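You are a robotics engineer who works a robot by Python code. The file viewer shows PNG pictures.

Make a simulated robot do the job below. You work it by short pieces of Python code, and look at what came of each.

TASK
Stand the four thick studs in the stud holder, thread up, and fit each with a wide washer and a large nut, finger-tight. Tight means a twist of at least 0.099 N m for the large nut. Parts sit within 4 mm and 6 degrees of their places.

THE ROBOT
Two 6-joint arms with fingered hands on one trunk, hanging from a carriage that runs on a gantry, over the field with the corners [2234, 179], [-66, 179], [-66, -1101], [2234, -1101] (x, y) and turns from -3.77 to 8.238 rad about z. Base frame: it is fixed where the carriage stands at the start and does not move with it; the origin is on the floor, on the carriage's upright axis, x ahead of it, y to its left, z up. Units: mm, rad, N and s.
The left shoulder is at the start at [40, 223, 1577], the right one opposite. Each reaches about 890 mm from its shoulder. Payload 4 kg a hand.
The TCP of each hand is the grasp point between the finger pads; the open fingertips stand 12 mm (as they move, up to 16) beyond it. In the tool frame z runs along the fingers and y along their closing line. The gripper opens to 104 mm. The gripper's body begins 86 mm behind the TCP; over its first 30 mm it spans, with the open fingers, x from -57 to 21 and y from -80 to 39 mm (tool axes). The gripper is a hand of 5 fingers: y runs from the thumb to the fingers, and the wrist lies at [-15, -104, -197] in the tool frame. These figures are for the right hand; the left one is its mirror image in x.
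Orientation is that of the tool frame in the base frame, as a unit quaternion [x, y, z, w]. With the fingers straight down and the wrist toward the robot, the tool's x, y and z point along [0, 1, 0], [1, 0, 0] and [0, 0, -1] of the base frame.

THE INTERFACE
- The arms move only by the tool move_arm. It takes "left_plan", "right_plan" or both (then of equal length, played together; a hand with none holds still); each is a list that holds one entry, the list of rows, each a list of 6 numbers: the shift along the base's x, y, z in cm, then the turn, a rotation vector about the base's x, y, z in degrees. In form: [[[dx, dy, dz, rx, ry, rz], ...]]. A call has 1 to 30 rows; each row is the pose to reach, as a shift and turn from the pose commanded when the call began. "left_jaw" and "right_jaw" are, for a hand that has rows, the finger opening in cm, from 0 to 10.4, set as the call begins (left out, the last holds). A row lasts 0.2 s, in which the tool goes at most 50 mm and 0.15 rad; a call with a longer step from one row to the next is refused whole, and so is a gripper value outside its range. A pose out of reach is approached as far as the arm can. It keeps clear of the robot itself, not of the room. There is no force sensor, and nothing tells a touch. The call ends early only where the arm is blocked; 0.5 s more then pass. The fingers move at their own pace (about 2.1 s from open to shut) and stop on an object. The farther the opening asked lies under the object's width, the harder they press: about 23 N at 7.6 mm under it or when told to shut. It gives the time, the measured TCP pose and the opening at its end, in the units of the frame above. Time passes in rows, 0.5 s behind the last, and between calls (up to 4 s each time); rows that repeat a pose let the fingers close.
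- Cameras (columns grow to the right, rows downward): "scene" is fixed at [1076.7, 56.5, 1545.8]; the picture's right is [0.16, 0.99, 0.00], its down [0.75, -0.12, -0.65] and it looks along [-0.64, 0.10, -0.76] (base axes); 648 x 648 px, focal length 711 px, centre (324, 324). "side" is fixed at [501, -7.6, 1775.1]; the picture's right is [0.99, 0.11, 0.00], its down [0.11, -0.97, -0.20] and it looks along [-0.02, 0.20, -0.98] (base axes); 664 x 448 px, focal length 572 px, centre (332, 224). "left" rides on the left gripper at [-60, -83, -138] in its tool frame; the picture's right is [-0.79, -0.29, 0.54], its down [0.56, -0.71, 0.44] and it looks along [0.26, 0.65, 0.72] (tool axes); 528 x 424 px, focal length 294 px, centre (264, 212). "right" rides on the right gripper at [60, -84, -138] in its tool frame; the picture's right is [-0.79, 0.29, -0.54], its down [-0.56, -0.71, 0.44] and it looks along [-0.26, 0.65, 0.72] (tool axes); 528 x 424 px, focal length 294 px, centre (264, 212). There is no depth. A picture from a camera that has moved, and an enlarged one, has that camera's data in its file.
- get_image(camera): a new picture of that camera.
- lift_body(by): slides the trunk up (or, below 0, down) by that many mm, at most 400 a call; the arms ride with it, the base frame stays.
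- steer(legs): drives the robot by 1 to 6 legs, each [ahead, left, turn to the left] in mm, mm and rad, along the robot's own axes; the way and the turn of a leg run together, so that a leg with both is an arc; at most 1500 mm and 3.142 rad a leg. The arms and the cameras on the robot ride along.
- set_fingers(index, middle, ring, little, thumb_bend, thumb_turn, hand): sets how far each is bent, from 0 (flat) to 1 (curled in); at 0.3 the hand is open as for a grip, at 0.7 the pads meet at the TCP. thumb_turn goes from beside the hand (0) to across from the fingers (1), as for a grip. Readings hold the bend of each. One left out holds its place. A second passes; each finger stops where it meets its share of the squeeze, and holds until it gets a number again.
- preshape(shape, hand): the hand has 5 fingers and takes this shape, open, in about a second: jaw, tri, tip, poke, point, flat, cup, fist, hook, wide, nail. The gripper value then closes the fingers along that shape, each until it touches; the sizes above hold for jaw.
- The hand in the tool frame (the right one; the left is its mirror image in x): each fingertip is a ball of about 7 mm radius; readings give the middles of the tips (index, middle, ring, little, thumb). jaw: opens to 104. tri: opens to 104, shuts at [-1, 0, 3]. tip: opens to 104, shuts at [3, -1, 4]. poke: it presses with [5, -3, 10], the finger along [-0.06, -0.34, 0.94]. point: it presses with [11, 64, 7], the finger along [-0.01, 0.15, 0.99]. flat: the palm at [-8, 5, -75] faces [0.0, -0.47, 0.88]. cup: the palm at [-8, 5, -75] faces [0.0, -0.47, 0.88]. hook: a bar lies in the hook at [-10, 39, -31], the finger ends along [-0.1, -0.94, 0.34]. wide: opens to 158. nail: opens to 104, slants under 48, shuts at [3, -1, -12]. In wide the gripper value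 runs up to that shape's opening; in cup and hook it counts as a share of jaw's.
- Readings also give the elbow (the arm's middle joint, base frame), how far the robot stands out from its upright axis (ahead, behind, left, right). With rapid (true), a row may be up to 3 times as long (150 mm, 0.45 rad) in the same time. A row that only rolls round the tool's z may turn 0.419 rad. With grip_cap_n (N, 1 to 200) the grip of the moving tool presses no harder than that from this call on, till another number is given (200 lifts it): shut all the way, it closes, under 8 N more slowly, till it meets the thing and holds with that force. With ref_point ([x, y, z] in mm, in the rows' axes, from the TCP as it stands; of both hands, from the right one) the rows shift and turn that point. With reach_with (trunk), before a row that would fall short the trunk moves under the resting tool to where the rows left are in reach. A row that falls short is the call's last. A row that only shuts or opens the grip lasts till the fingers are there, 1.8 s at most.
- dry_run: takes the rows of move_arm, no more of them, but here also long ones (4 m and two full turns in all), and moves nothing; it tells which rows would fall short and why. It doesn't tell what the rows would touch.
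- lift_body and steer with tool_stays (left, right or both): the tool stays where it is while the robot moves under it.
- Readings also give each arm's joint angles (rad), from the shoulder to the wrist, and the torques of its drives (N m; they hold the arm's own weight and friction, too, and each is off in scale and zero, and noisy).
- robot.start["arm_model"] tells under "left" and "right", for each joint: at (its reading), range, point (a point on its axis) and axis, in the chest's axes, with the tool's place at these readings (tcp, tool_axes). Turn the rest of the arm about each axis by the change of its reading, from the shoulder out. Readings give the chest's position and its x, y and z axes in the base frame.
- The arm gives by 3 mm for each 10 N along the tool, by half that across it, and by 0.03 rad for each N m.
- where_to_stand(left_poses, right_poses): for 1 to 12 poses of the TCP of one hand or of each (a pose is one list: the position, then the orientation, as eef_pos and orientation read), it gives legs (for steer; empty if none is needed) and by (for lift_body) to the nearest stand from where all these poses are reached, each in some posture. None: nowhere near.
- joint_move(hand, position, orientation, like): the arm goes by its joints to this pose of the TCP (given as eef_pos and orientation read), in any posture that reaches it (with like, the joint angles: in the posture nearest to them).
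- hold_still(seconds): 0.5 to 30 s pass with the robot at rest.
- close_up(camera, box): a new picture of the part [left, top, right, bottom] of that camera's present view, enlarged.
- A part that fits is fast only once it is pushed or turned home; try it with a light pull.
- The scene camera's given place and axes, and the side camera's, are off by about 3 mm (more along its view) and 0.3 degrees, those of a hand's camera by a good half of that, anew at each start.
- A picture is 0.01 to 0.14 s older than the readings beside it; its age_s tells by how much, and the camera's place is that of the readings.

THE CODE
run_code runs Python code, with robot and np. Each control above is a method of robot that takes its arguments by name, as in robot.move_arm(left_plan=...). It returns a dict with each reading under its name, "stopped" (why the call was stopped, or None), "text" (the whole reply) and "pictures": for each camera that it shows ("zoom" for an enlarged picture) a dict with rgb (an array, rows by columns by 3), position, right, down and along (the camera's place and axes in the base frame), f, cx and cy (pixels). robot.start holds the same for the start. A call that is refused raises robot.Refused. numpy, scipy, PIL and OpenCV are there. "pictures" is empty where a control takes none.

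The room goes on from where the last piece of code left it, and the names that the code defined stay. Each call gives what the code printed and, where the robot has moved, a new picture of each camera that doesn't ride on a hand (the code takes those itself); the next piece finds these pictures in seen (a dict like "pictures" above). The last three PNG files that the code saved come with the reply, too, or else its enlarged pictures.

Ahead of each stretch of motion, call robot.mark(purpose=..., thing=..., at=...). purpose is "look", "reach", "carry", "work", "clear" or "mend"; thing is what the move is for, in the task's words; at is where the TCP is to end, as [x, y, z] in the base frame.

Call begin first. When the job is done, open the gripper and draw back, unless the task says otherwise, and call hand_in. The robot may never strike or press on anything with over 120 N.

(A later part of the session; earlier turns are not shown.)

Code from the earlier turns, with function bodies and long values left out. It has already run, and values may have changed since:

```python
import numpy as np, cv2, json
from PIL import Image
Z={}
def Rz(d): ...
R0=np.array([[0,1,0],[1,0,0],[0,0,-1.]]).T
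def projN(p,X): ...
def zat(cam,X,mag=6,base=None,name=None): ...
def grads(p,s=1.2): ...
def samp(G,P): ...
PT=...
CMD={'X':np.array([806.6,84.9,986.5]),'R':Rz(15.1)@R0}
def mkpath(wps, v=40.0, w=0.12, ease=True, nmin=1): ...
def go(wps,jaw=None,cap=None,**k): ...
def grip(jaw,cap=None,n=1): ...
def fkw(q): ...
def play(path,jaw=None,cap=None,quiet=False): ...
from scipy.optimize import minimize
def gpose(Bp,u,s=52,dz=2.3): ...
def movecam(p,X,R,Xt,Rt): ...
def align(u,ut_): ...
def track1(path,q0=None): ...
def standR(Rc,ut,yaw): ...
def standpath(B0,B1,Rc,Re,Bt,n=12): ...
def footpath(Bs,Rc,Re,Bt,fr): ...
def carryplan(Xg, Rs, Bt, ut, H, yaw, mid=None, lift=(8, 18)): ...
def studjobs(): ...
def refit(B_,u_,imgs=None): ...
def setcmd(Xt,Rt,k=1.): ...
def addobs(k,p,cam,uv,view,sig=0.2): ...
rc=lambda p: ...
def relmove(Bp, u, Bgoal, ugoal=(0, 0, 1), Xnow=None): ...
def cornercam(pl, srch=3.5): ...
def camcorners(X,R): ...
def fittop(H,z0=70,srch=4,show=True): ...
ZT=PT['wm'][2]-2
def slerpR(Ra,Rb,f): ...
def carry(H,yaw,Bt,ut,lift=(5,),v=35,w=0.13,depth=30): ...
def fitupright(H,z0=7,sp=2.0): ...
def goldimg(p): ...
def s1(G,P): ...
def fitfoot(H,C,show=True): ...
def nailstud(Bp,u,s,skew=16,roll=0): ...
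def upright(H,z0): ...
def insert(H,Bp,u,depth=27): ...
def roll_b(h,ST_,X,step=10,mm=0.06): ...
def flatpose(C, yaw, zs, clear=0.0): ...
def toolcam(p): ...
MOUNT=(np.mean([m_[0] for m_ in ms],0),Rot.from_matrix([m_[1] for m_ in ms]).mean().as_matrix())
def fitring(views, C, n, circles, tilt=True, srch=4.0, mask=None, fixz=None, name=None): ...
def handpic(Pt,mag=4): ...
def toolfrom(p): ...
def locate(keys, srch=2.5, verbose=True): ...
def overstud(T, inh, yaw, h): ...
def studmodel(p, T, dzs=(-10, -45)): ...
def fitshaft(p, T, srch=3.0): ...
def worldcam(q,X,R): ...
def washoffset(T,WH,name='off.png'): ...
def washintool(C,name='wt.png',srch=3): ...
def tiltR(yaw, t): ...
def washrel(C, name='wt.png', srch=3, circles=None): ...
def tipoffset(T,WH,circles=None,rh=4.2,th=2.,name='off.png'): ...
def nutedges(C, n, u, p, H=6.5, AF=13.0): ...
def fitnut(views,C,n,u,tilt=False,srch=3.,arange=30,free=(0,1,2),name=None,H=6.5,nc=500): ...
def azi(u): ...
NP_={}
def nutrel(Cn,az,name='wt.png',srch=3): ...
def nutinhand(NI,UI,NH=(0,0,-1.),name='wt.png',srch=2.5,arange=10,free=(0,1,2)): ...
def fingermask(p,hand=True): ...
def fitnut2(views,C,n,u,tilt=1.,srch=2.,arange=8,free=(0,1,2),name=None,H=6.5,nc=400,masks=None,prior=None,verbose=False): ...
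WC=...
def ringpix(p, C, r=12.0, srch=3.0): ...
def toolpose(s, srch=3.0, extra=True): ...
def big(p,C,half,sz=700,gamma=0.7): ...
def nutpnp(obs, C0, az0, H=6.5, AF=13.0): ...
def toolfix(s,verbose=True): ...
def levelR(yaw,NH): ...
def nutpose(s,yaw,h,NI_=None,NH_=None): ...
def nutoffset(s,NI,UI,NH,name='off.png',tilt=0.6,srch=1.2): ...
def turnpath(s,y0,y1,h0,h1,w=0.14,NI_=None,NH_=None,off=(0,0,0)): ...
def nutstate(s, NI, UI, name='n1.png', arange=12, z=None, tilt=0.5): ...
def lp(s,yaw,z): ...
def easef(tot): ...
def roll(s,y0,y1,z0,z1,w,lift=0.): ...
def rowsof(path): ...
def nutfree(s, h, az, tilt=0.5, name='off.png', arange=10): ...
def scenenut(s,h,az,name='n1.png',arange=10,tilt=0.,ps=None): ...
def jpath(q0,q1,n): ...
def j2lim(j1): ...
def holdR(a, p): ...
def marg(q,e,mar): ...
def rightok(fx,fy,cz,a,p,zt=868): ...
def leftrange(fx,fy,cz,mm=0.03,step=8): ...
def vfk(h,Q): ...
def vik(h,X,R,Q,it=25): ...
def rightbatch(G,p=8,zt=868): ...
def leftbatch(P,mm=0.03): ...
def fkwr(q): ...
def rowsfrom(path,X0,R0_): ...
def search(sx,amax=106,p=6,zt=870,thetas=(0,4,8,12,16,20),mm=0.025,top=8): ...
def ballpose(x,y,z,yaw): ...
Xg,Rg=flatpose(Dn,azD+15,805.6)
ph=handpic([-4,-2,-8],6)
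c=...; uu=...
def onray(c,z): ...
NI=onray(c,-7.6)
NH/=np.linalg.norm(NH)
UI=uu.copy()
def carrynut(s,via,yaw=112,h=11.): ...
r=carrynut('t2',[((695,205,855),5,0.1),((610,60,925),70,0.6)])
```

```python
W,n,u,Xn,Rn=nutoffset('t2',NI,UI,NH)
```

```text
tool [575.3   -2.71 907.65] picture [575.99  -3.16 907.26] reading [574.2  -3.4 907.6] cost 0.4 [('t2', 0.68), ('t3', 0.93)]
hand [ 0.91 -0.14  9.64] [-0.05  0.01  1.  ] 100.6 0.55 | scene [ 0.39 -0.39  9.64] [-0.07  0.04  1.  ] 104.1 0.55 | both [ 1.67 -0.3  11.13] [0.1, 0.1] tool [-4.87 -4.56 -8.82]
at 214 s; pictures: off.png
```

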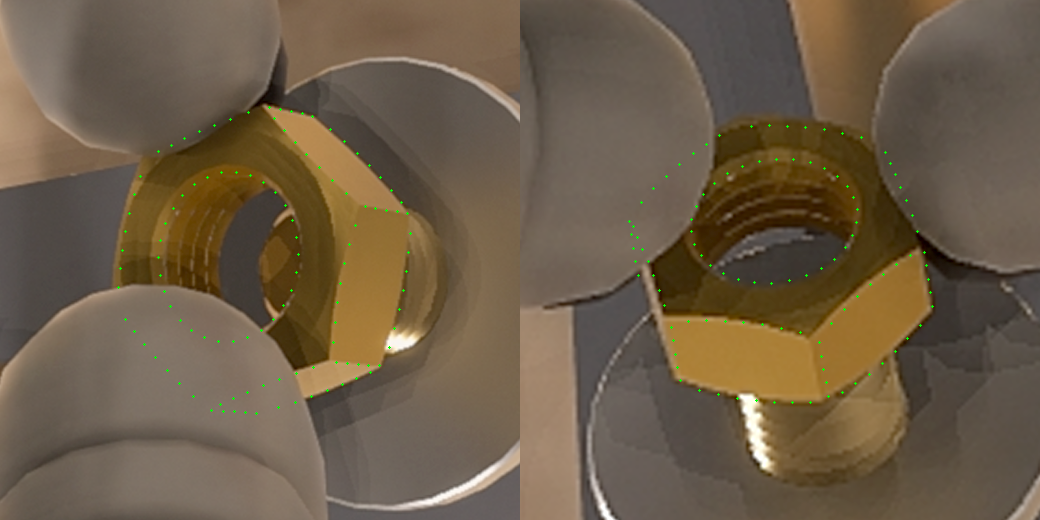

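```python
NM=dict(AF=13.,H=6.5,rc=6.2,sl=0.58,RH=4.1)
def nutedges(C,n,u,p,H=None,AF=None):
    AF,H,rc,sl,RH=[NM[k] for k in('AF','H','rc','sl','RH')]
    n=n/np.linalg.norm(n);u=u-n*(u@n);u=u/np.linalg.norm(u);w=np.cross(n,u);v=p['position']-C;v=v/np.linalg.norm(v);P=[];Tn=[];Rc=AF/np.sqrt(3)
    s=np.linspace(-0.8,0.8,7)*Rc/2;rr=np.hypot(AF/2,s);drop=np.maximum(0,rr-rc)*sl;dd=(rr>rc)*sl*s/rr;dc=(Rc-rc)*sl
    for k in range(6):
        a=k*np.pi/3;f=np.cos(a)*u+np.sin(a)*w;t=-np.sin(a)*u+np.cos(a)*w;fv=f@v
        P.append(C+f*AF/2+s[:,None]*t-drop[:,None]*n);Tn.append(t-dd[:,None]*n)
        if fv>0.12: P.append(C+f*AF/2+s[:,None]*t-(H-drop[:,None])*n);Tn.append(t+dd[:,None]*n)
        c=np.cos(a+np.pi/6)*u+np.sin(a+np.pi/6)*w;f2=np.cos(a+np.pi/3)*u+np.sin(a+np.pi/3)*w
        if max(fv,f2@v)>0.1: P.append(C+c*Rc-np.linspace(dc+0.4,H-dc-0.4,7)[:,None]*n);Tn.append(np.tile(n,(7,1)))
    th=np.linspace(0,2*np.pi,24,endpoint=False);d=np.cos(th)[:,None]*u+np.sin(th)[:,None]*w
    P.append(C+RH*d);Tn.append(-np.sin(th)[:,None]*u+np.cos(th)[:,None]*w)
    return np.vstack(P),np.vstack(Tn)
vs=[(Z[c+'_'+k],NP_[k][0],NP_[k][1]) for k in 'ABC' for c in 'sd'];GG=[grads(p,0.9) for p,_,_ in vs]
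def scv(i,x):
    p,c,az=vs[i];gx,gy=GG[i];a=np.radians(az)+x[2]/7;Q,Tn=nutedges(c+[x[0],x[1],0],np.array([0,0,1.]),np.array([np.cos(a),np.sin(a),0]),p)
    P=projN(p,Q);t=projN(p,Q+0.1*Tn)-P;t/=np.linalg.norm(t,axis=1)[:,None]+1e-9
    return np.tanh(np.linalg.norm(samp(gx,P)*t[:,1:2]-samp(gy,P)*t[:,0:1],axis=-1)/0.25).mean()
xs=np.zeros((6,3))
for it in range(4):
    for i in range(6): xs[i]=minimize(lambda x:-scv(i,x),xs[i],method='Nelder-Mead',options=dict(initial_simplex=np.vstack([xs[i],xs[i]+0.15*np.eye(3)]),xatol=0.01)).x
    def tot(y):
        NM.update(AF=y[0],H=y[1],rc=y[2],RH=y[3],sl=y[4]);return -np.mean([scv(i,xs[i]) for i in range(6)])
    y0=np.array([NM[k] for k in('AF','H','rc','RH','sl')]);so=minimize(tot,y0,method='Nelder-Mead',options=dict(initial_simplex=np.vstack([y0,y0+0.15*np.eye(5)]),xatol=0.01));tot(so.x);print(NM,-so.fun)
W,n,u,Xn,Rn=nutoffset('t2',NI,UI,NH)
```

```text
{'AF': np.float64(12.995114353725056), 'H': np.float64(6.500229981583616), 'rc': np.float64(5.976079099096822), 'sl': np.float64(0.4682701717599813), 'RH': np.float64(4.233007718586714)} 0.7164247900754835
{'AF': np.float64(12.996588685228804), 'H': np.float64(6.505480634572605), 'rc': np.float64(5.893162619871614), 'sl': np.float64(0.4402487478735641), 'RH': np.float64(4.233969904577012)} 0.7169888887645652
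{'AF': np.float64(12.997839910818364), 'H': np.float64(6.515979533837883), 'rc': np.float64(5.885590000533799), 'sl': np.float64(0.4440177121752539), 'RH': np.float64(4.232805278786964)} 0.7170646088346014
{'AF': np.float64(12.997858562217967), 'H': np.float64(6.522569161211905), 'rc': np.float64(5.863800039370108), 'sl': np.float64(0.44378569373397037), 'RH': np.float64(4.233110320910924)} 0.7170907893138317
tool [575.3   -2.71 907.65] picture [575.99  -3.16 907.26] reading [574.2  -3.4 907.6] cost 0.4 [('t2', 0.68), ('t3', 0.93)]
hand [ 0.88 -0.19  9.64] [-0.04  0.    1.  ] 101.1 0.6 | scene [ 0.25 -0.22  9.64] [0. 0. 1.] 99.7 0.58 | both [ 1.28 -0.22 10.68] [0.2, 0.2] tool [-4.57 -4.25 -8.4 ]
at 214 s; pictures: off.png
```

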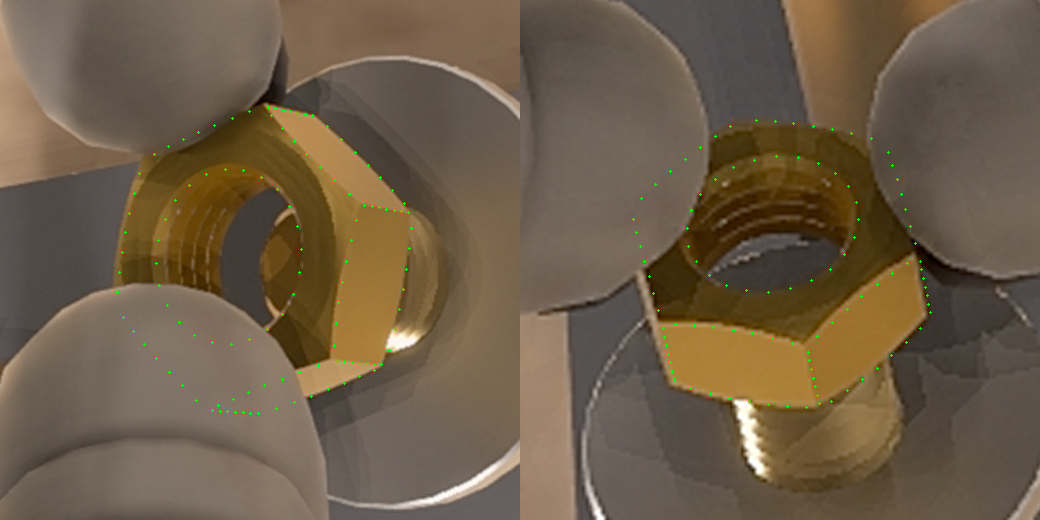

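```python
X0=CMD['X'].copy()
r=play([(X0+[-0.7,0.1,dz],CMD['R']) for dz in(-2,-4,-5.7,-7)])
```

```text
t 215.2 pos [574.2  -3.6 904.2] err [-0.08 -0.36  2.16] rot err [-0.05, -0.34, 0.07] w 7.2 J [-0.264, 0.101, 0.0, 1.937, -0.293, -1.89, 1.885] chest z 1431.4
at 215 s; pictures: scene, side
```

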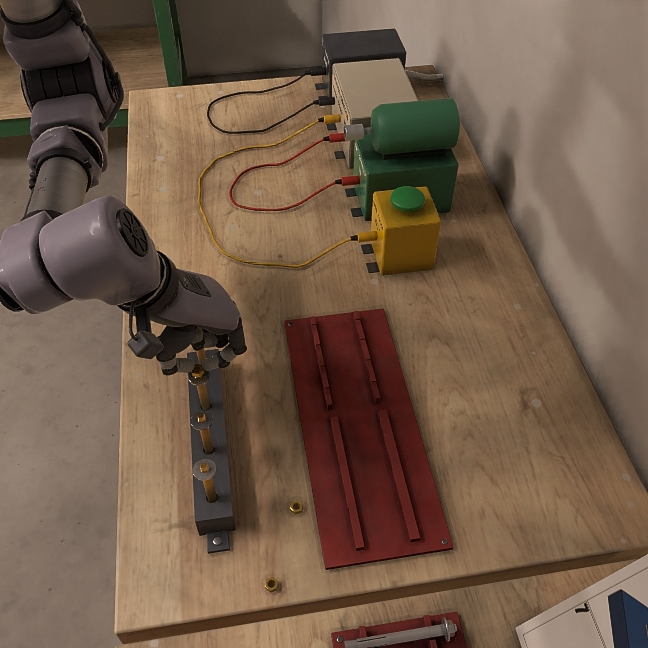

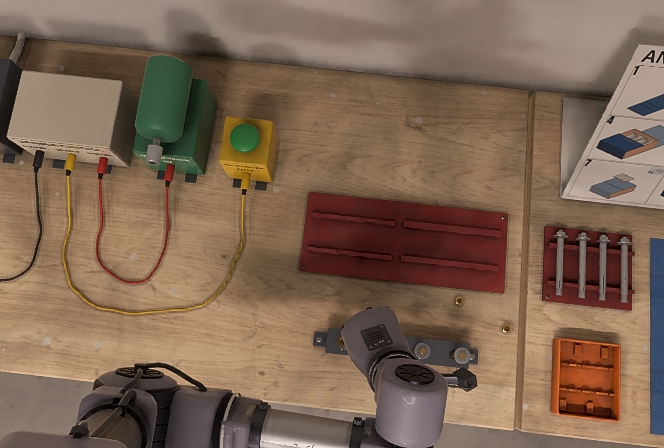

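```python
hs,azs=scenenut('t2',13.5,100,tilt=0.4,name='n0.png')
hh,az,ni=nutstate('t2',NI,UI,tilt=0.4)
```

```text
scene: height 13.34 miss 0.12 axis [ 0.02 -0.01  1.  ] az 100.2 sc 0.67 0.81 washer off [ 0.94 -0.25]
nut top over washer 12.89 side miss 0.17 tool [-4.26 -3.96 -7.1 ] axis [-0.03 -0.01  1.  ] flat az 101.4 in tool 10.6 sc 0.63 0.67 washer seen off [0.58 0.75]
at 215 s; pictures: n0.png, n1.png
```

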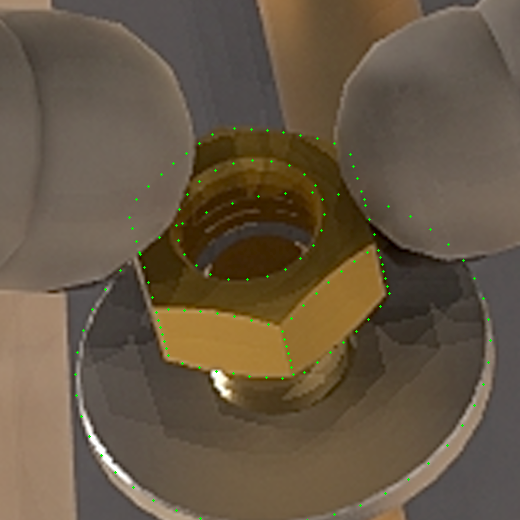

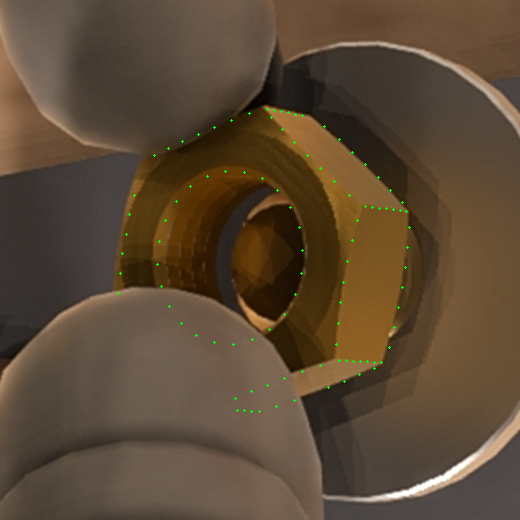

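```python
NI=np.array([-4.2,-3.8,-7.3])
path=turnpath('t2',112,-124,3.4,2.6,w=0.145)
t=robot.dry_run(left_plan=[rowsof(path)])['text'];print(t[:200],len(path),path[0][0]-CMD['X'])
robot.mark(purpose='work',thing='large nut',at=[float(a) for a in path[-1][0]])
if t.startswith('every row'): r=play(path)
```

```text
every row is in reach
left fingertips at the last pose, as now bent (base frame): [[570.0, -12.0, 910.0], [583.0, -18.0, 954.0], [597.0, -26.0, 964.0], [610.0, -34.0, 970.0], [588.0, 2.0, 916.0]] 30 [ 0.23  1.18 -0.51]
t 221.4 pos [583.   -7.3 902. ] err [ 0.64 -0.    1.25] rot err [-0.34, -0.17, 0.15] w 8.1 J [-0.274, 0.571, 0.0, 1.984, 0.99, -1.737, -1.915] chest z 1431.4
at 221 s; pictures: scene, side
```

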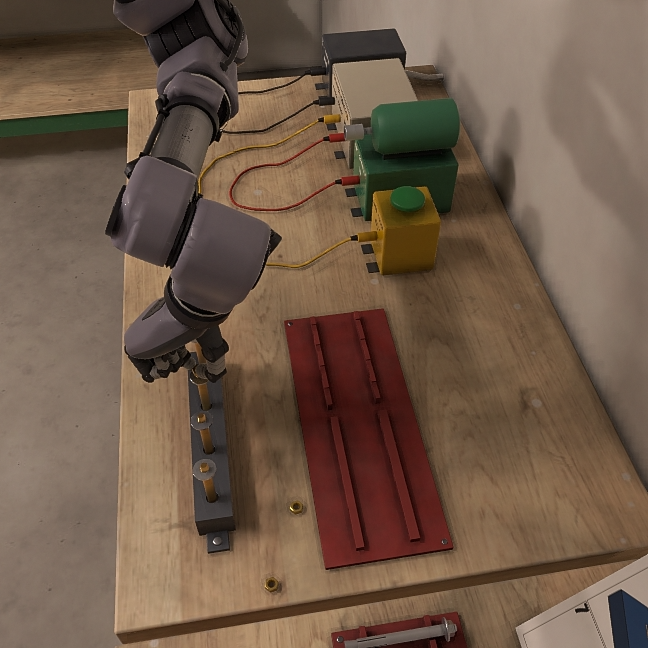

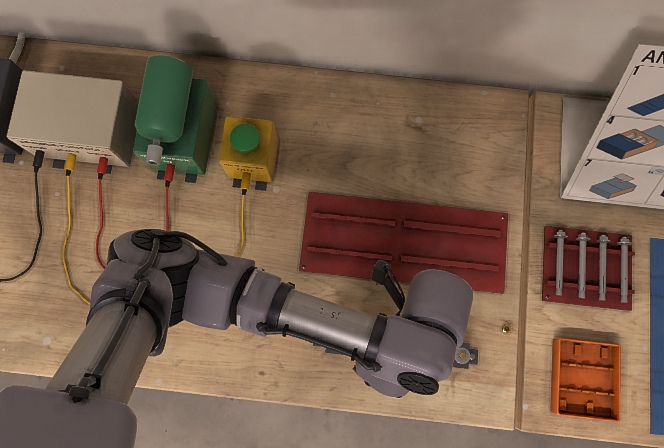

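```python
hs,azs=scenenut('t2',12.8,104,tilt=0.3,name='n0.png')
hh,az,ni=nutstate('t2',NI,UI,tilt=0.4)
```

```text
scene: height 12.81 miss 0.54 axis [-0.03 -0.02  1.  ] az 108.9 sc 0.49 0.63 washer off [0.25 1.65]
nut top over washer 13.23 side miss 0.06 tool [-4.51 -4.16 -8.28] axis [ 0.02 -0.    1.  ] flat az -130.1 in tool 6.0 sc 0.62 0.69 washer seen off [-0.02  2.08]
at 221 s; pictures: n0.png, n1.png
```

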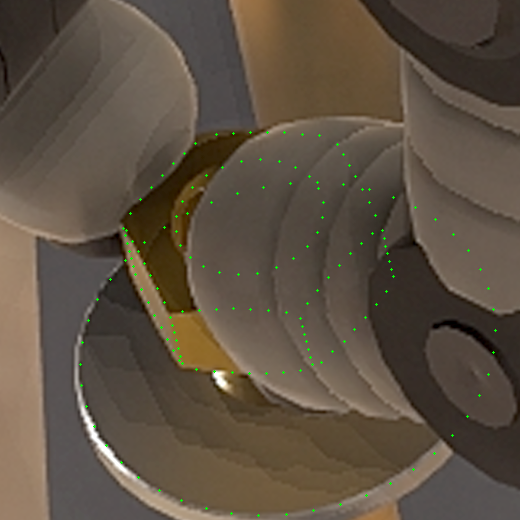

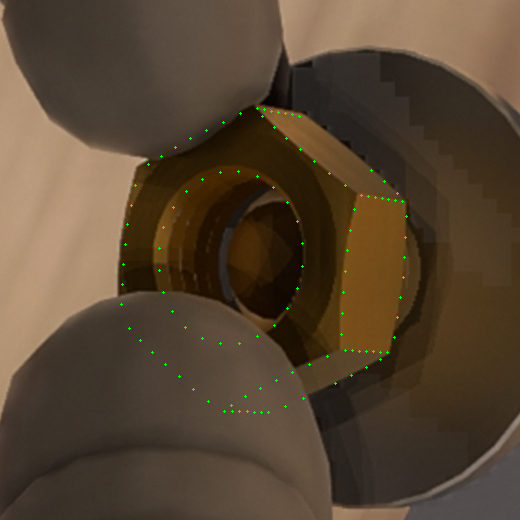

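```python
ps0=zat('scene',WC['t2'],6);X0=CMD['X'].copy()
r=play([(X0+[0,0,2.6],CMD['R']),(X0+[0,0,5.2],CMD['R'])])
ps2=zat('scene',WC['t2'],6)
Image.fromarray(np.hstack([big(p,WC['t2'],22,520)['show'] for p in(ps0,ps2)])).save('cmp.png')
print([ringpix(p,WC['t2'],srch=4)[0] for p in(ps0,ps2)])
```

```text
t 222.3 pos [581.3  -6.1 904.7] err [-1.06  1.2  -1.25] rot err [0.03, -0.07, 0.44] w 6.1 J [-0.278, 0.579, 0.0, 1.995, 0.997, -1.738, -1.901] chest z 1431.3
[array([333.44, 325.11]), array([332.19, 312.61])]
at 222 s; pictures: scene, side, cmp.png
```

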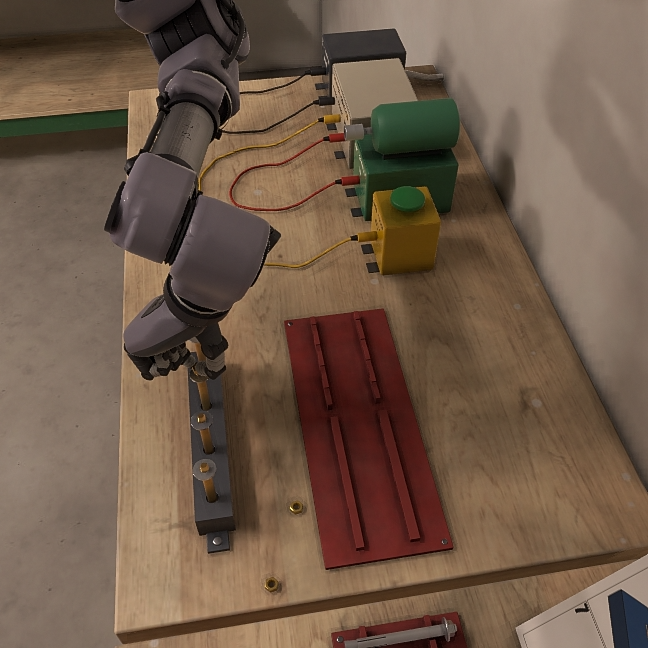

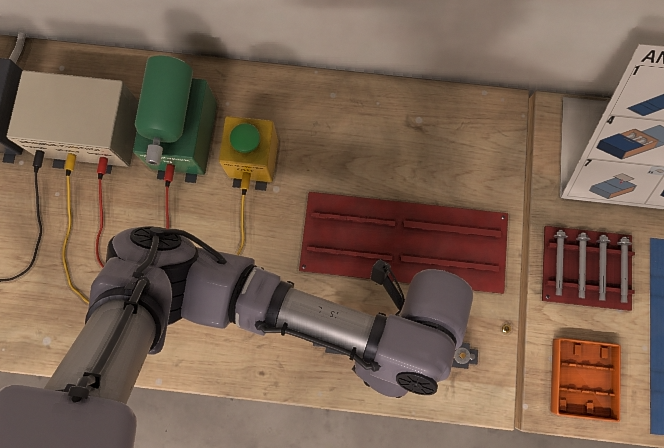

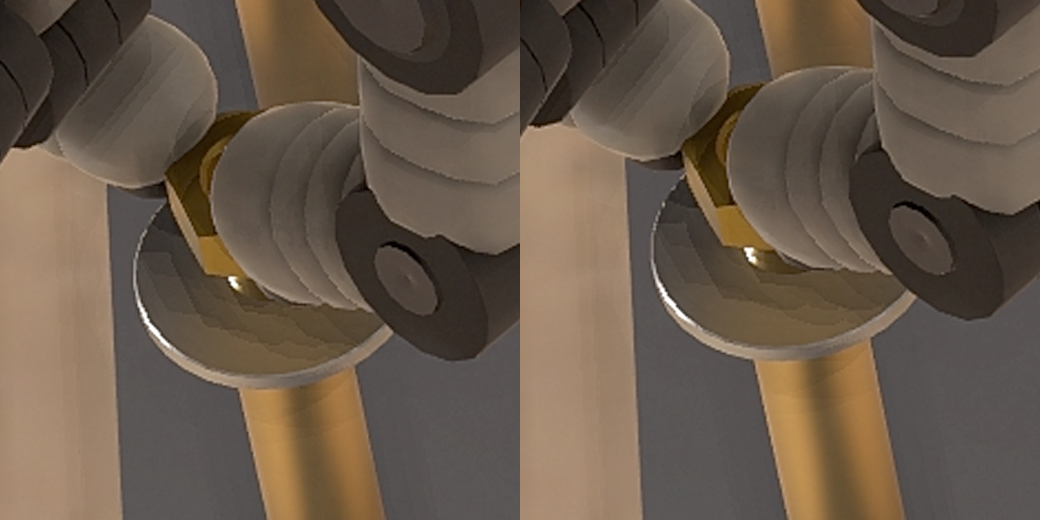

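```python
r=play([(CMD['X']+[0,0,-2.2],CMD['R']),(CMD['X']+[0,0,-4.2],CMD['R'])])
X0=CMD['X'].copy();Rc=CMD['R'].copy()
robot.mark(purpose='clear',thing='large nut',at=[float(a) for a in X0+[0,0,22]])
r=grip(24)
An=NP_['A'][0];azA=NP_['A'][1];Xg,Rg=flatpose(An,azA+15,ZT)
path=mkpath([(X0+[0,0,24],Rc),((650,50,927),Rz(-50)@R0),(Xg+[-8,-3,80],Rz(8)@R0),(Xg+[0,0,38],Rz(23)@R0),(Xg+[0,0,18],Rg)],v=42,w=0.145)
t=robot.dry_run(left_plan=[rowsof(path)])['text'];print(len(path),track1(path)[0],t[:200])
robot.mark(purpose='reach',thing='large nut',at=[float(a) for a in Xg])
if t.startswith('every row'): r=play(path)
```

```text
t 223.1 pos [582.5  -7.1 902.7] err [0.14 0.2  0.95] rot err [0.03, -0.07, 0.44] w 6.8 J [-0.276, 0.574, 0.0, 1.988, 0.99, -1.738, -1.908] chest z 1431.5
t 224.6 pos [581.4  -5.9 900.8] err [-0.96  1.4  -0.95] rot err [-0.08, -0.03, 0.44] w 24.3 J [-0.276, 0.571, 0.0, 1.984, 0.986, -1.738, -1.911] chest z 1431.3
20 0.26659328121853787 every row is in reach
left fingertips at the last pose, as now bent (base frame): [[728.0, 91.0, 827.0], [702.0, 98.0, 862.0], [690.0, 110.0, 870.0], [681.0, 124.0, 876.0], [691.0, 81.0, 827.0]]
t 229.1 pos [708.8  91.4 816.5] err [0.19 0.61 1.68] rot err [-0.12, -0.19, -0.04] w 24.4 J [-0.18, 0.361, 0.0, 1.442, 0.0, -0.696, 0.62] chest z 1431.4
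at 229 s; pictures: scene, side
```

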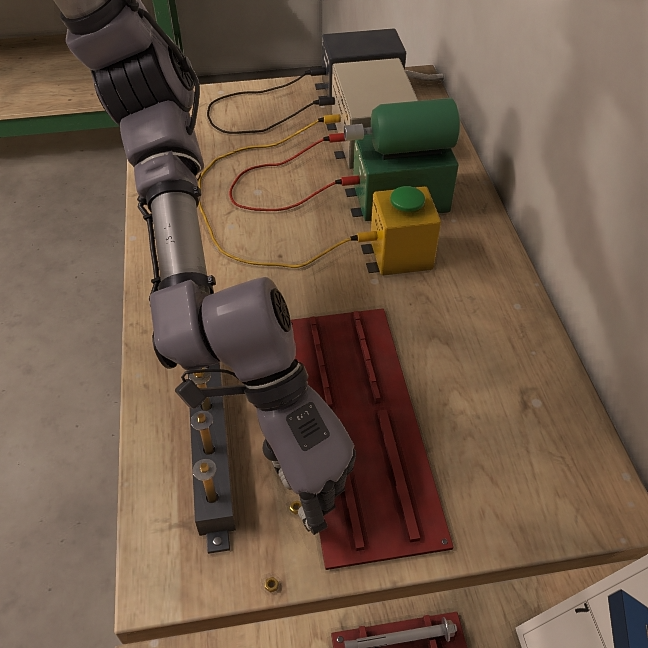

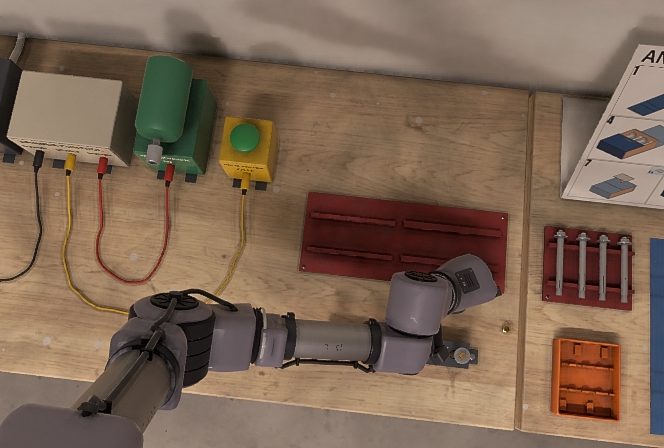

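```python
dn,X,R=nutrel(An,azA)
scenenut('t2',12.8,109,tilt=0.3,name='n0.png')
```

```text
nut minus nails [ -0.52  -1.44 -12.24] tool [-4.62 -1.61  9.54] az 10.0 sc 0.64 arm err [0.22 1.47 0.74]
scene: height 12.81 miss 0.08 axis [-0.01 -0.02  1.  ] az 105.6 sc 0.24 0.58 washer off [0.06 0.87]
at 229 s; pictures: wt.png, n0.png
```

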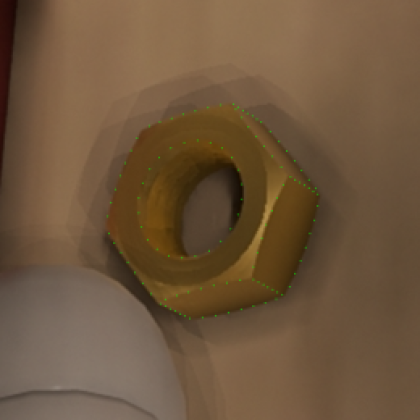

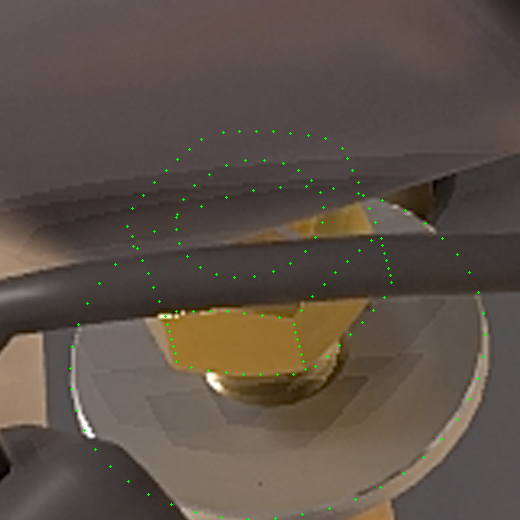

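```python
X0=CMD['X'].copy();Xe=X0+[-0.4,-0.9,-20.6];cc=np.array(camcorners(Xe,Rg));print(cc)
if cc[:,2].min()>911:
    r=go([(X0+[-0.4,-0.9,-11],Rg),(Xe,Rg)],v=8)
    dn,X,R=nutrel(An,azA)
```

```text
[[670.33   7.94 944.96]
 [656.23  -7.62 966.56]
 [647.35  12.92 933.52]
 [633.25  -2.64 955.12]
 [672.57 -13.82 930.92]
 [658.47 -29.39 952.52]
 [649.59  -8.84 919.48]
 [635.49 -24.41 941.08]]
t 230.2 pos [709.6  89.5 795.4] err [ 1.39 -0.39  1.18] rot err [-0.12, -0.19, -0.2] w 24.6 J [-0.15, 0.332, 0.0, 1.349, -0.024, -0.632, 0.613] chest z 1431.4
nut minus nails [-1.45 -0.36  9.9 ] tool [ -3.33  -1.94 -12.6 ] az 10.4 sc 0.65 arm err [-0.09 -0.63 -0.79]
at 230 s; pictures: scene, side, wt.png
```

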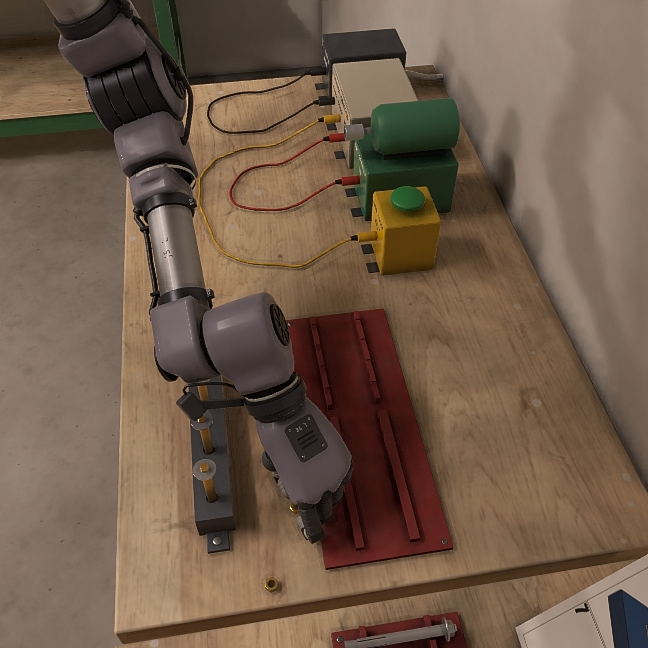

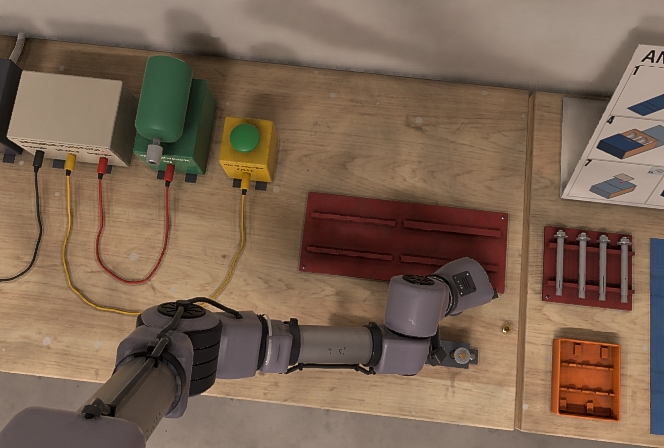

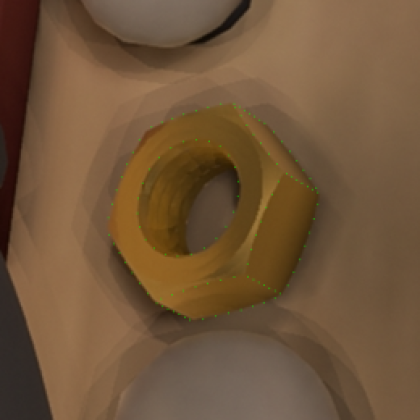

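```python
Xc=CMD['X']+[-0.4,1.0,0]
r=play([(Xc,Rg)]*4,jaw=0,cap=5)
robot.mark(purpose='carry',thing='large nut',at=[float(a) for a in PT['t3']+[-4,0,-3]])
r=play([(CMD['X']+[0,0,8],CMD['R']),(CMD['X']+[0,0,16],CMD['R'])])
ph=handpic([-4,-2,-8],6)
c,nn,uu,sc,_=fitnut2([ph],[-3.8,-3,-9.5],[0.03,-0.1,-1],Rz(13)@np.array([0,1.,0]),tilt=1.2,free=(0,1),name='n1.png',verbose=True)
```

```text
t 231.4 pos [709.1  90.9 794.7] err [1.29 0.01 0.48] rot err [-0.12, -0.19, -0.2] w 10.0 J [-0.152, 0.335, 0.0, 1.347, -0.021, -0.63, 0.613] chest z 1431.3
t 232.2 pos [708.2  90.9 808.1] err [ 0.39  0.01 -2.12] rot err [-0.12, -0.19, -0.2] w 7.2 J [-0.175, 0.351, 0.0, 1.417, -0.01, -0.677, 0.62] chest z 1431.3
0.463 [-3.41, -2.22, -9.5] [0.001, -0.034, -0.999] 107.8
0.463 [-3.41, -2.22, -9.5] [0.002, -0.037, -0.999] 107.8
0.463 [-3.41, -2.23, -9.5] [0.002, -0.038, -0.999] 107.8
0.406 [-3.33, -2.03, -9.5] [0.018, 0.025, -1.0] 107.6
0.367 [-3.61, -3.02, -9.5] [-0.032, -0.25, -0.968] 109.6
0.356 [-3.9, -3.4, -9.5] [-0.106, -0.313, -0.944] 109.3
at 232 s; pictures: scene, side, n1.png
```

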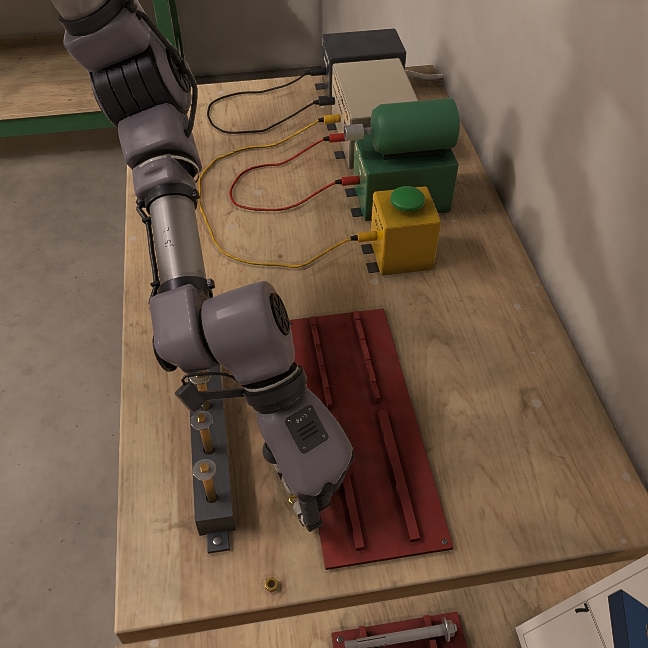

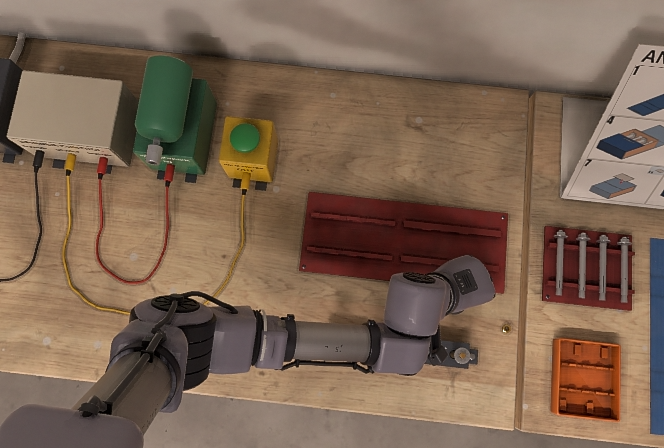

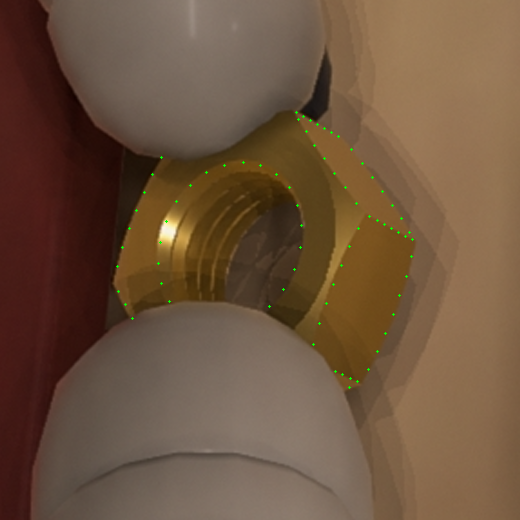

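```python
NI=np.array([-3.2,-2.6,-7.5]);NH=np.array([0.04,-0.17,-0.985]);NH/=np.linalg.norm(NH);UI=Rz(12)@np.array([0,1.,0])
r=carrynut('t3',[((703,85,865),36,0.15),((668,40,925),75,0.6)],h=11.5)
```

```text
12 0.11679885379992383 every row is in reach
left fingertips at the last pose, as now bent (base frame): [[639.0, 10.0, 919.0], [626.0, 0.0, 966.0], [611.0, -8.0, 974.0], [598.0, -15.0, 980.0], [641.0, -14.0, 925.0]]
t 235.0 pos [634.6  -1.1 909.5] err [-1.35  1.7  -0.17] rot err [0.12, -0.27, -0.1] w 7.4 J [-0.089, 0.063, 0.0, 1.782, -0.384, -1.887, 1.854] chest z 1431.4
at 235 s; pictures: scene, side
```

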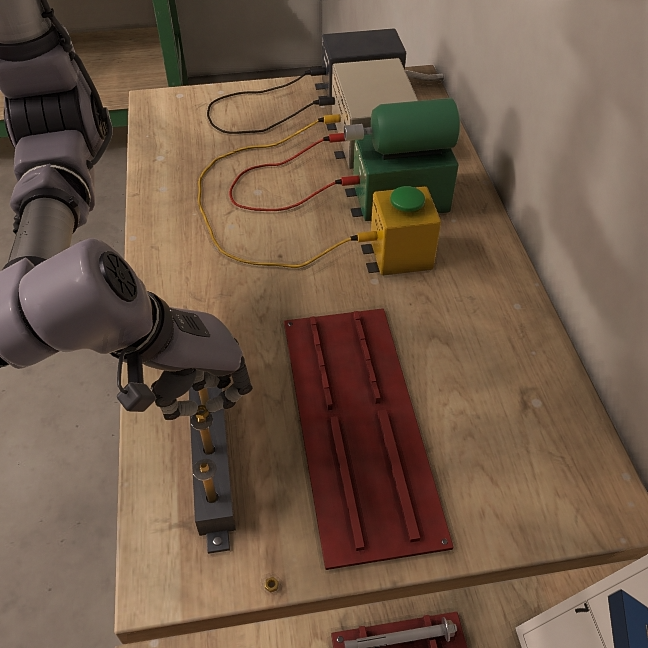

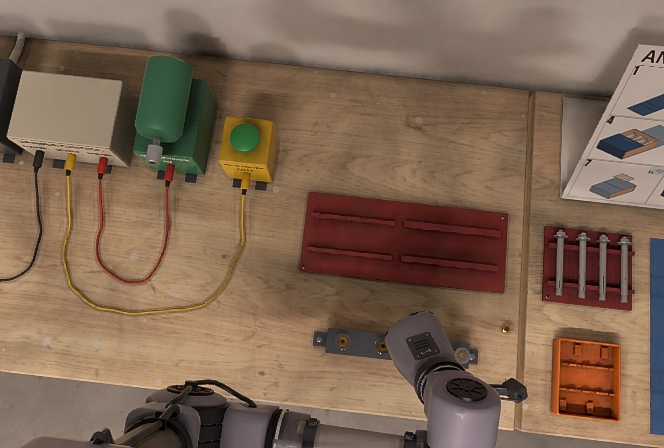

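```python
W,n,u,Xn,Rn=nutoffset('t3',NI,UI,NH,tilt=1.0)
```

```text
tool [635.38  -0.84 908.27] picture [634.93  -1.18 908.77] reading [634.6  -1.1 909.5] cost 0.3 [('t3', 0.64), ('t4', 0.93)]
hand [ 0.5   2.05 10.12] [-0.04 -0.04  1.  ] 101.8 0.53 | scene [ 0.02  1.66 10.12] [-0.06 -0.16  0.99] 98.2 0.57 | both [ 1.26  1.77 11.71] [0.13, 0.13] tool [-4.8  -3.71 -8.99]
at 235 s; pictures: off.png
```

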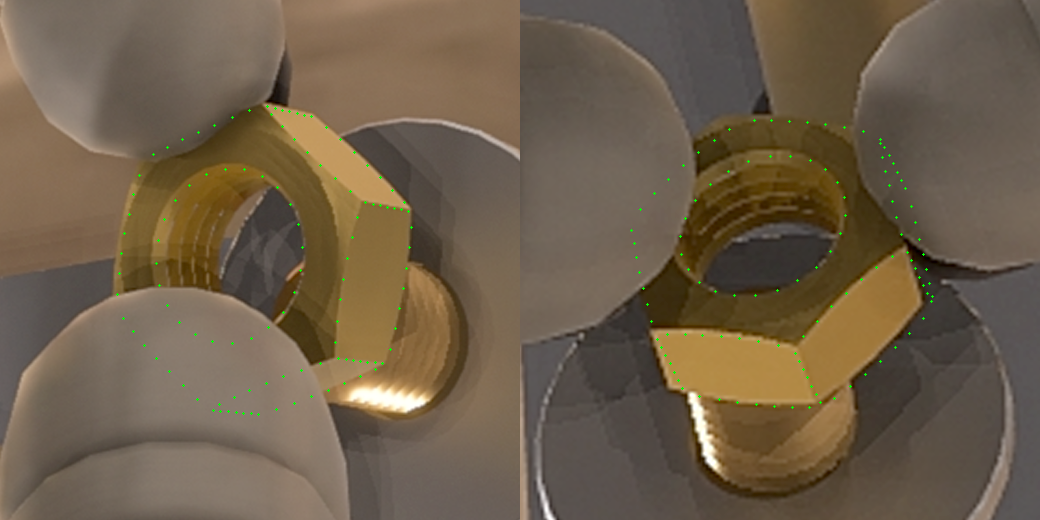

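```python
NI=onray(Rn.T@(W-Xn),-7.5);NH=Rn.T@np.array([-0.04,-0.045,1.]);NH/=np.linalg.norm(NH);UI=Rn.T@u;print(NI,NH)
Xh,Rh=nutpose('t3',112,8.6)
r=go([(Xh+[0.3,-1.0,0],Rh)],v=4,w=0.05,nmin=2)
```

```text
[-4.15 -2.8  -7.5 ] [ 0.09 -0.2  -0.98]
t 235.7 pos [633.8  -3.5 905.4] err [-1.21  0.77 -1.57] rot err [0.24, -0.08, 0.27] w 7.4 J [-0.066, 0.079, 0.0, 1.763, -0.33, -1.927, 1.841] chest z 1431.3
at 236 s; pictures: scene, side
```

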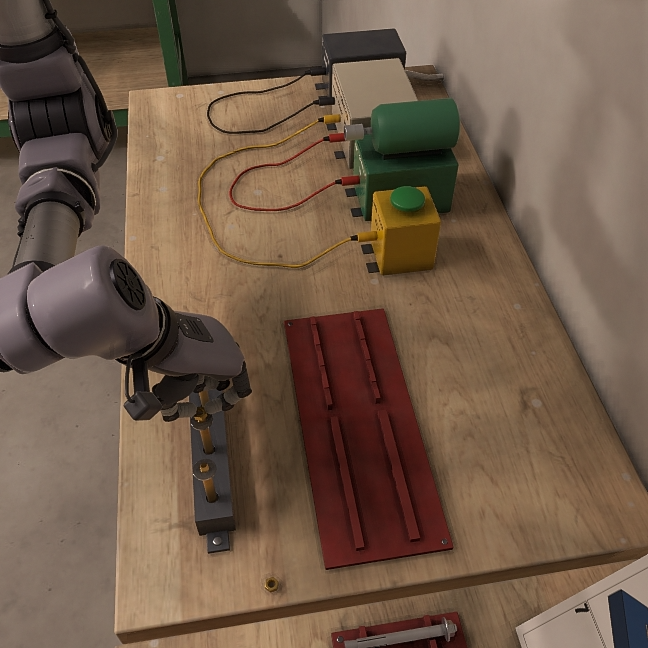

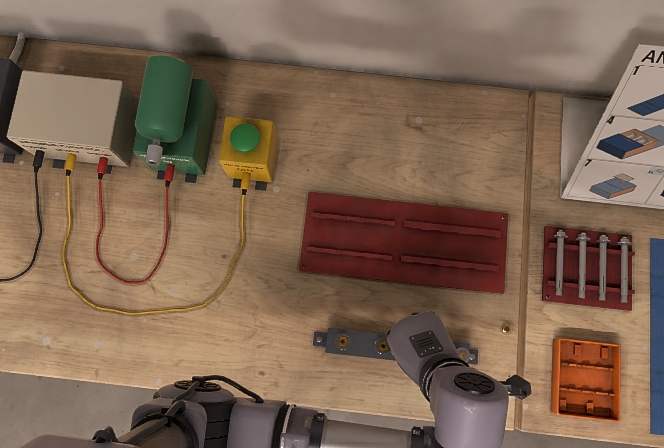

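```python
W,n,u,Xn,Rn=nutoffset('t3',NI,UI,NH,tilt=0.4)
```

```text
tool [635.23  -3.02 905.94] picture [634.85  -3.34 906.29] reading [633.8  -3.5 905.4] cost 0.2 [('t3', 0.64), ('t4', 0.92)]
hand [0.64 0.17 7.6 ] [ 0.01 -0.01  1.  ] 101.9 0.56 | scene [ 0.09 -0.19  7.6 ] [ 0.03 -0.01  1.  ] 100.7 0.56 | both [ 1.48 -0.06  9.32] [0.18, 0.18] tool [-4.82 -3.78 -9.12]
at 236 s; pictures: off.png
```

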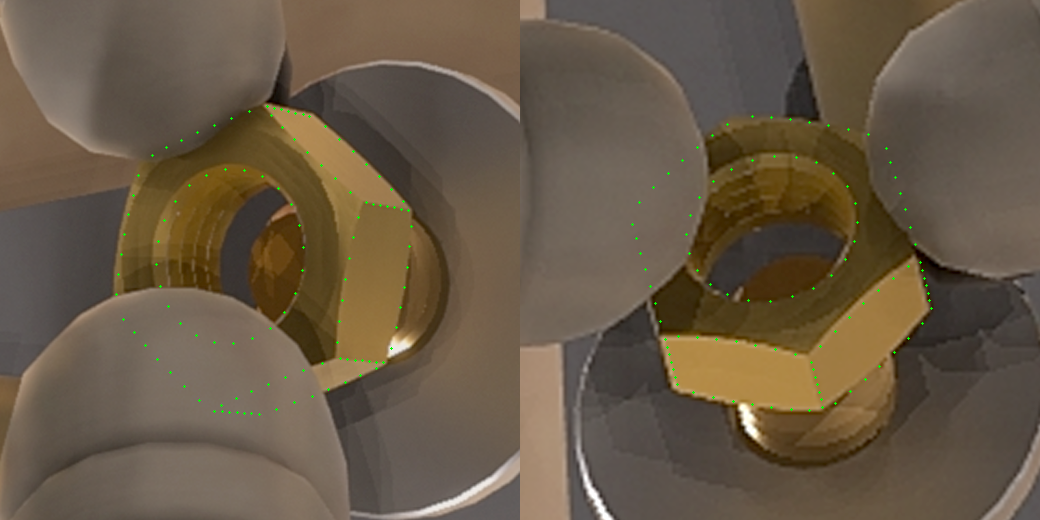

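```python
X0=CMD['X'].copy()
r=play([(X0+[-0.7,0.1,dz],CMD['R']) for dz in(-1.8,-3.4,-4.7)])
```

```text
t 236.4 pos [635.3  -4.3 902.2] err [ 0.99 -0.13 -0.07] rot err [0.26, -0.21, 0.17] w 8.0 J [-0.066, 0.077, 0.0, 1.749, -0.333, -1.913, 1.845] chest z 1431.4
at 236 s; pictures: scene, side
```

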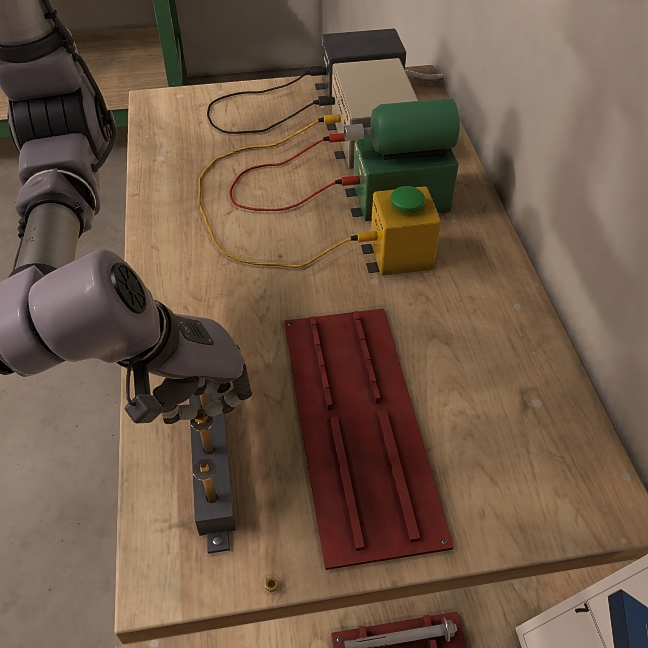

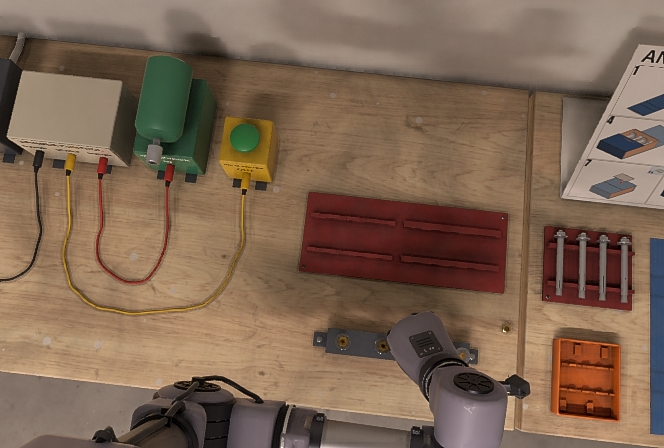

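```python
hs,azs=scenenut('t3',13.4,101,tilt=0.4,name='n0.png')
hh,az,ni=nutstate('t3',NI,UI,tilt=0.4)
```

```text
scene: height 12.48 miss 0.28 axis [-0.07 -0.13  0.99] az 95.8 sc 0.60 0.70 washer off [ 1.15 -0.15]
nut top over washer 12.76 side miss 0.25 tool [-4.75 -3.77 -8.48] axis [0.01 0.01 1.  ] flat az 102.0 in tool 9.9 sc 0.57 0.71 washer seen off [ 1.75 -0.56]
at 236 s; pictures: n0.png, n1.png
```

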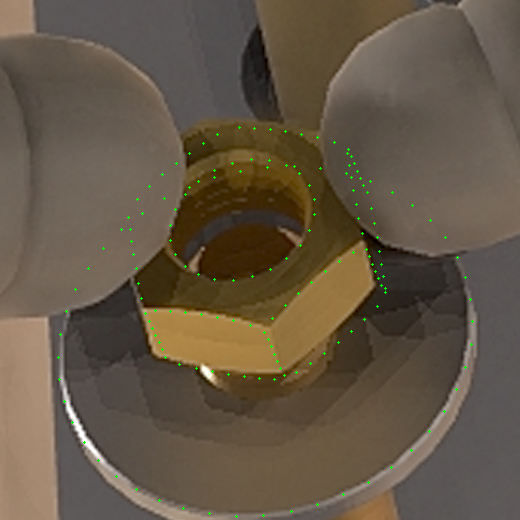

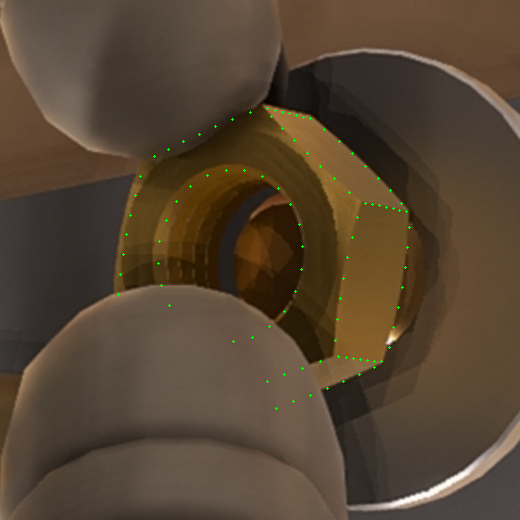

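```python
NI=np.array([-4.6,-3.6,-8.1]);ph0=handpic(NI+[0,0,3],6)
path=turnpath('t3',112,-124,3.5,2.8,w=0.145)
t=robot.dry_run(left_plan=[rowsof(path)])['text'];print(t[:200],len(path),path[0][0]-CMD['X'])
robot.mark(purpose='work',thing='large nut',at=[float(a) for a in path[-1][0]])
if t.startswith('every row'): r=play(path)
```

```text
every row is in reach
left fingertips at the last pose, as now bent (base frame): [[631.0, -12.0, 910.0], [643.0, -17.0, 957.0], [657.0, -26.0, 966.0], [670.0, -33.0, 973.0], [648.0, 3.0, 916.0]] 30 [-0.32  1.78 -1.12]
t 242.8 pos [644.4  -8.4 900.5] err [ 1.41 -1.08  0.04] rot err [-0.23, -0.09, -0.05] w 7.2 J [-0.063, 0.471, 0.0, 1.806, 0.93, -1.838, -1.997] chest z 1431.4
at 243 s; pictures: scene, side, 1235_zoom.png
```

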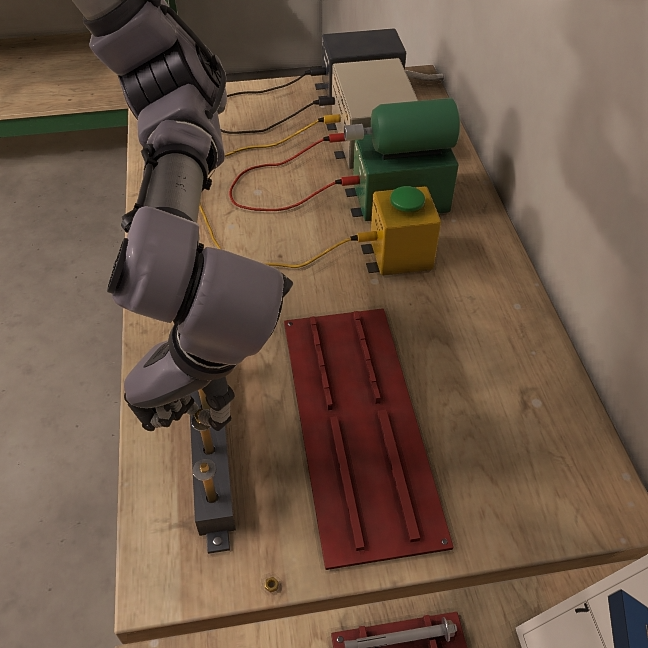

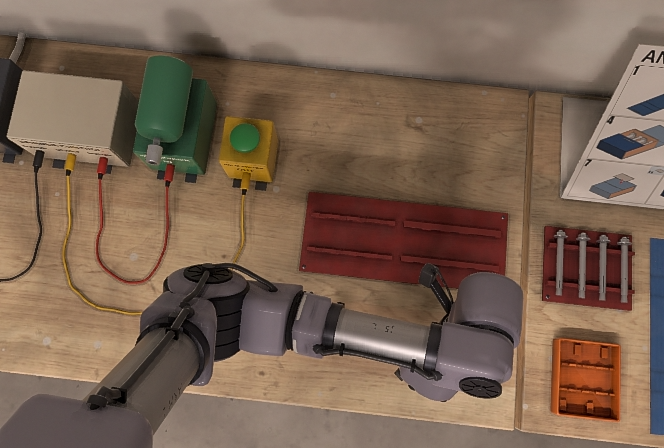

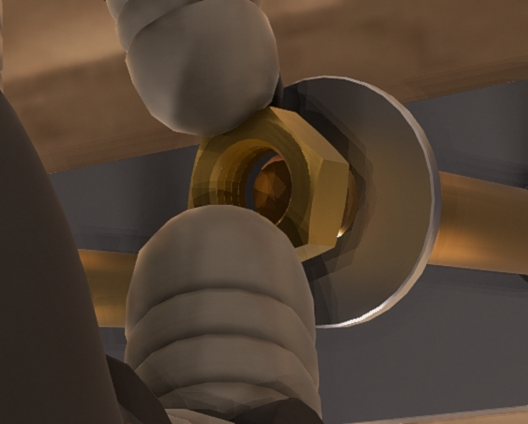

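```python
hh,az,ni=nutstate('t3',NI,UI,tilt=0.4)
ph1=handpic(NI+[0,0,3],6)
Image.fromarray(np.hstack([big(p,NI+[0,0,3],10,520,gamma=0.55)['show'] for p in(ph0,ph1)])).save('cmp.png')
```

```text
nut top over washer 12.84 side miss 0.24 tool [-4.37 -4.57 -9.41] axis [0.02 0.01 1.  ] flat az -132.4 in tool 7.9 sc 0.60 0.68 washer seen off [-0.35  1.63]
at 243 s; pictures: n1.png, cmp.png
```

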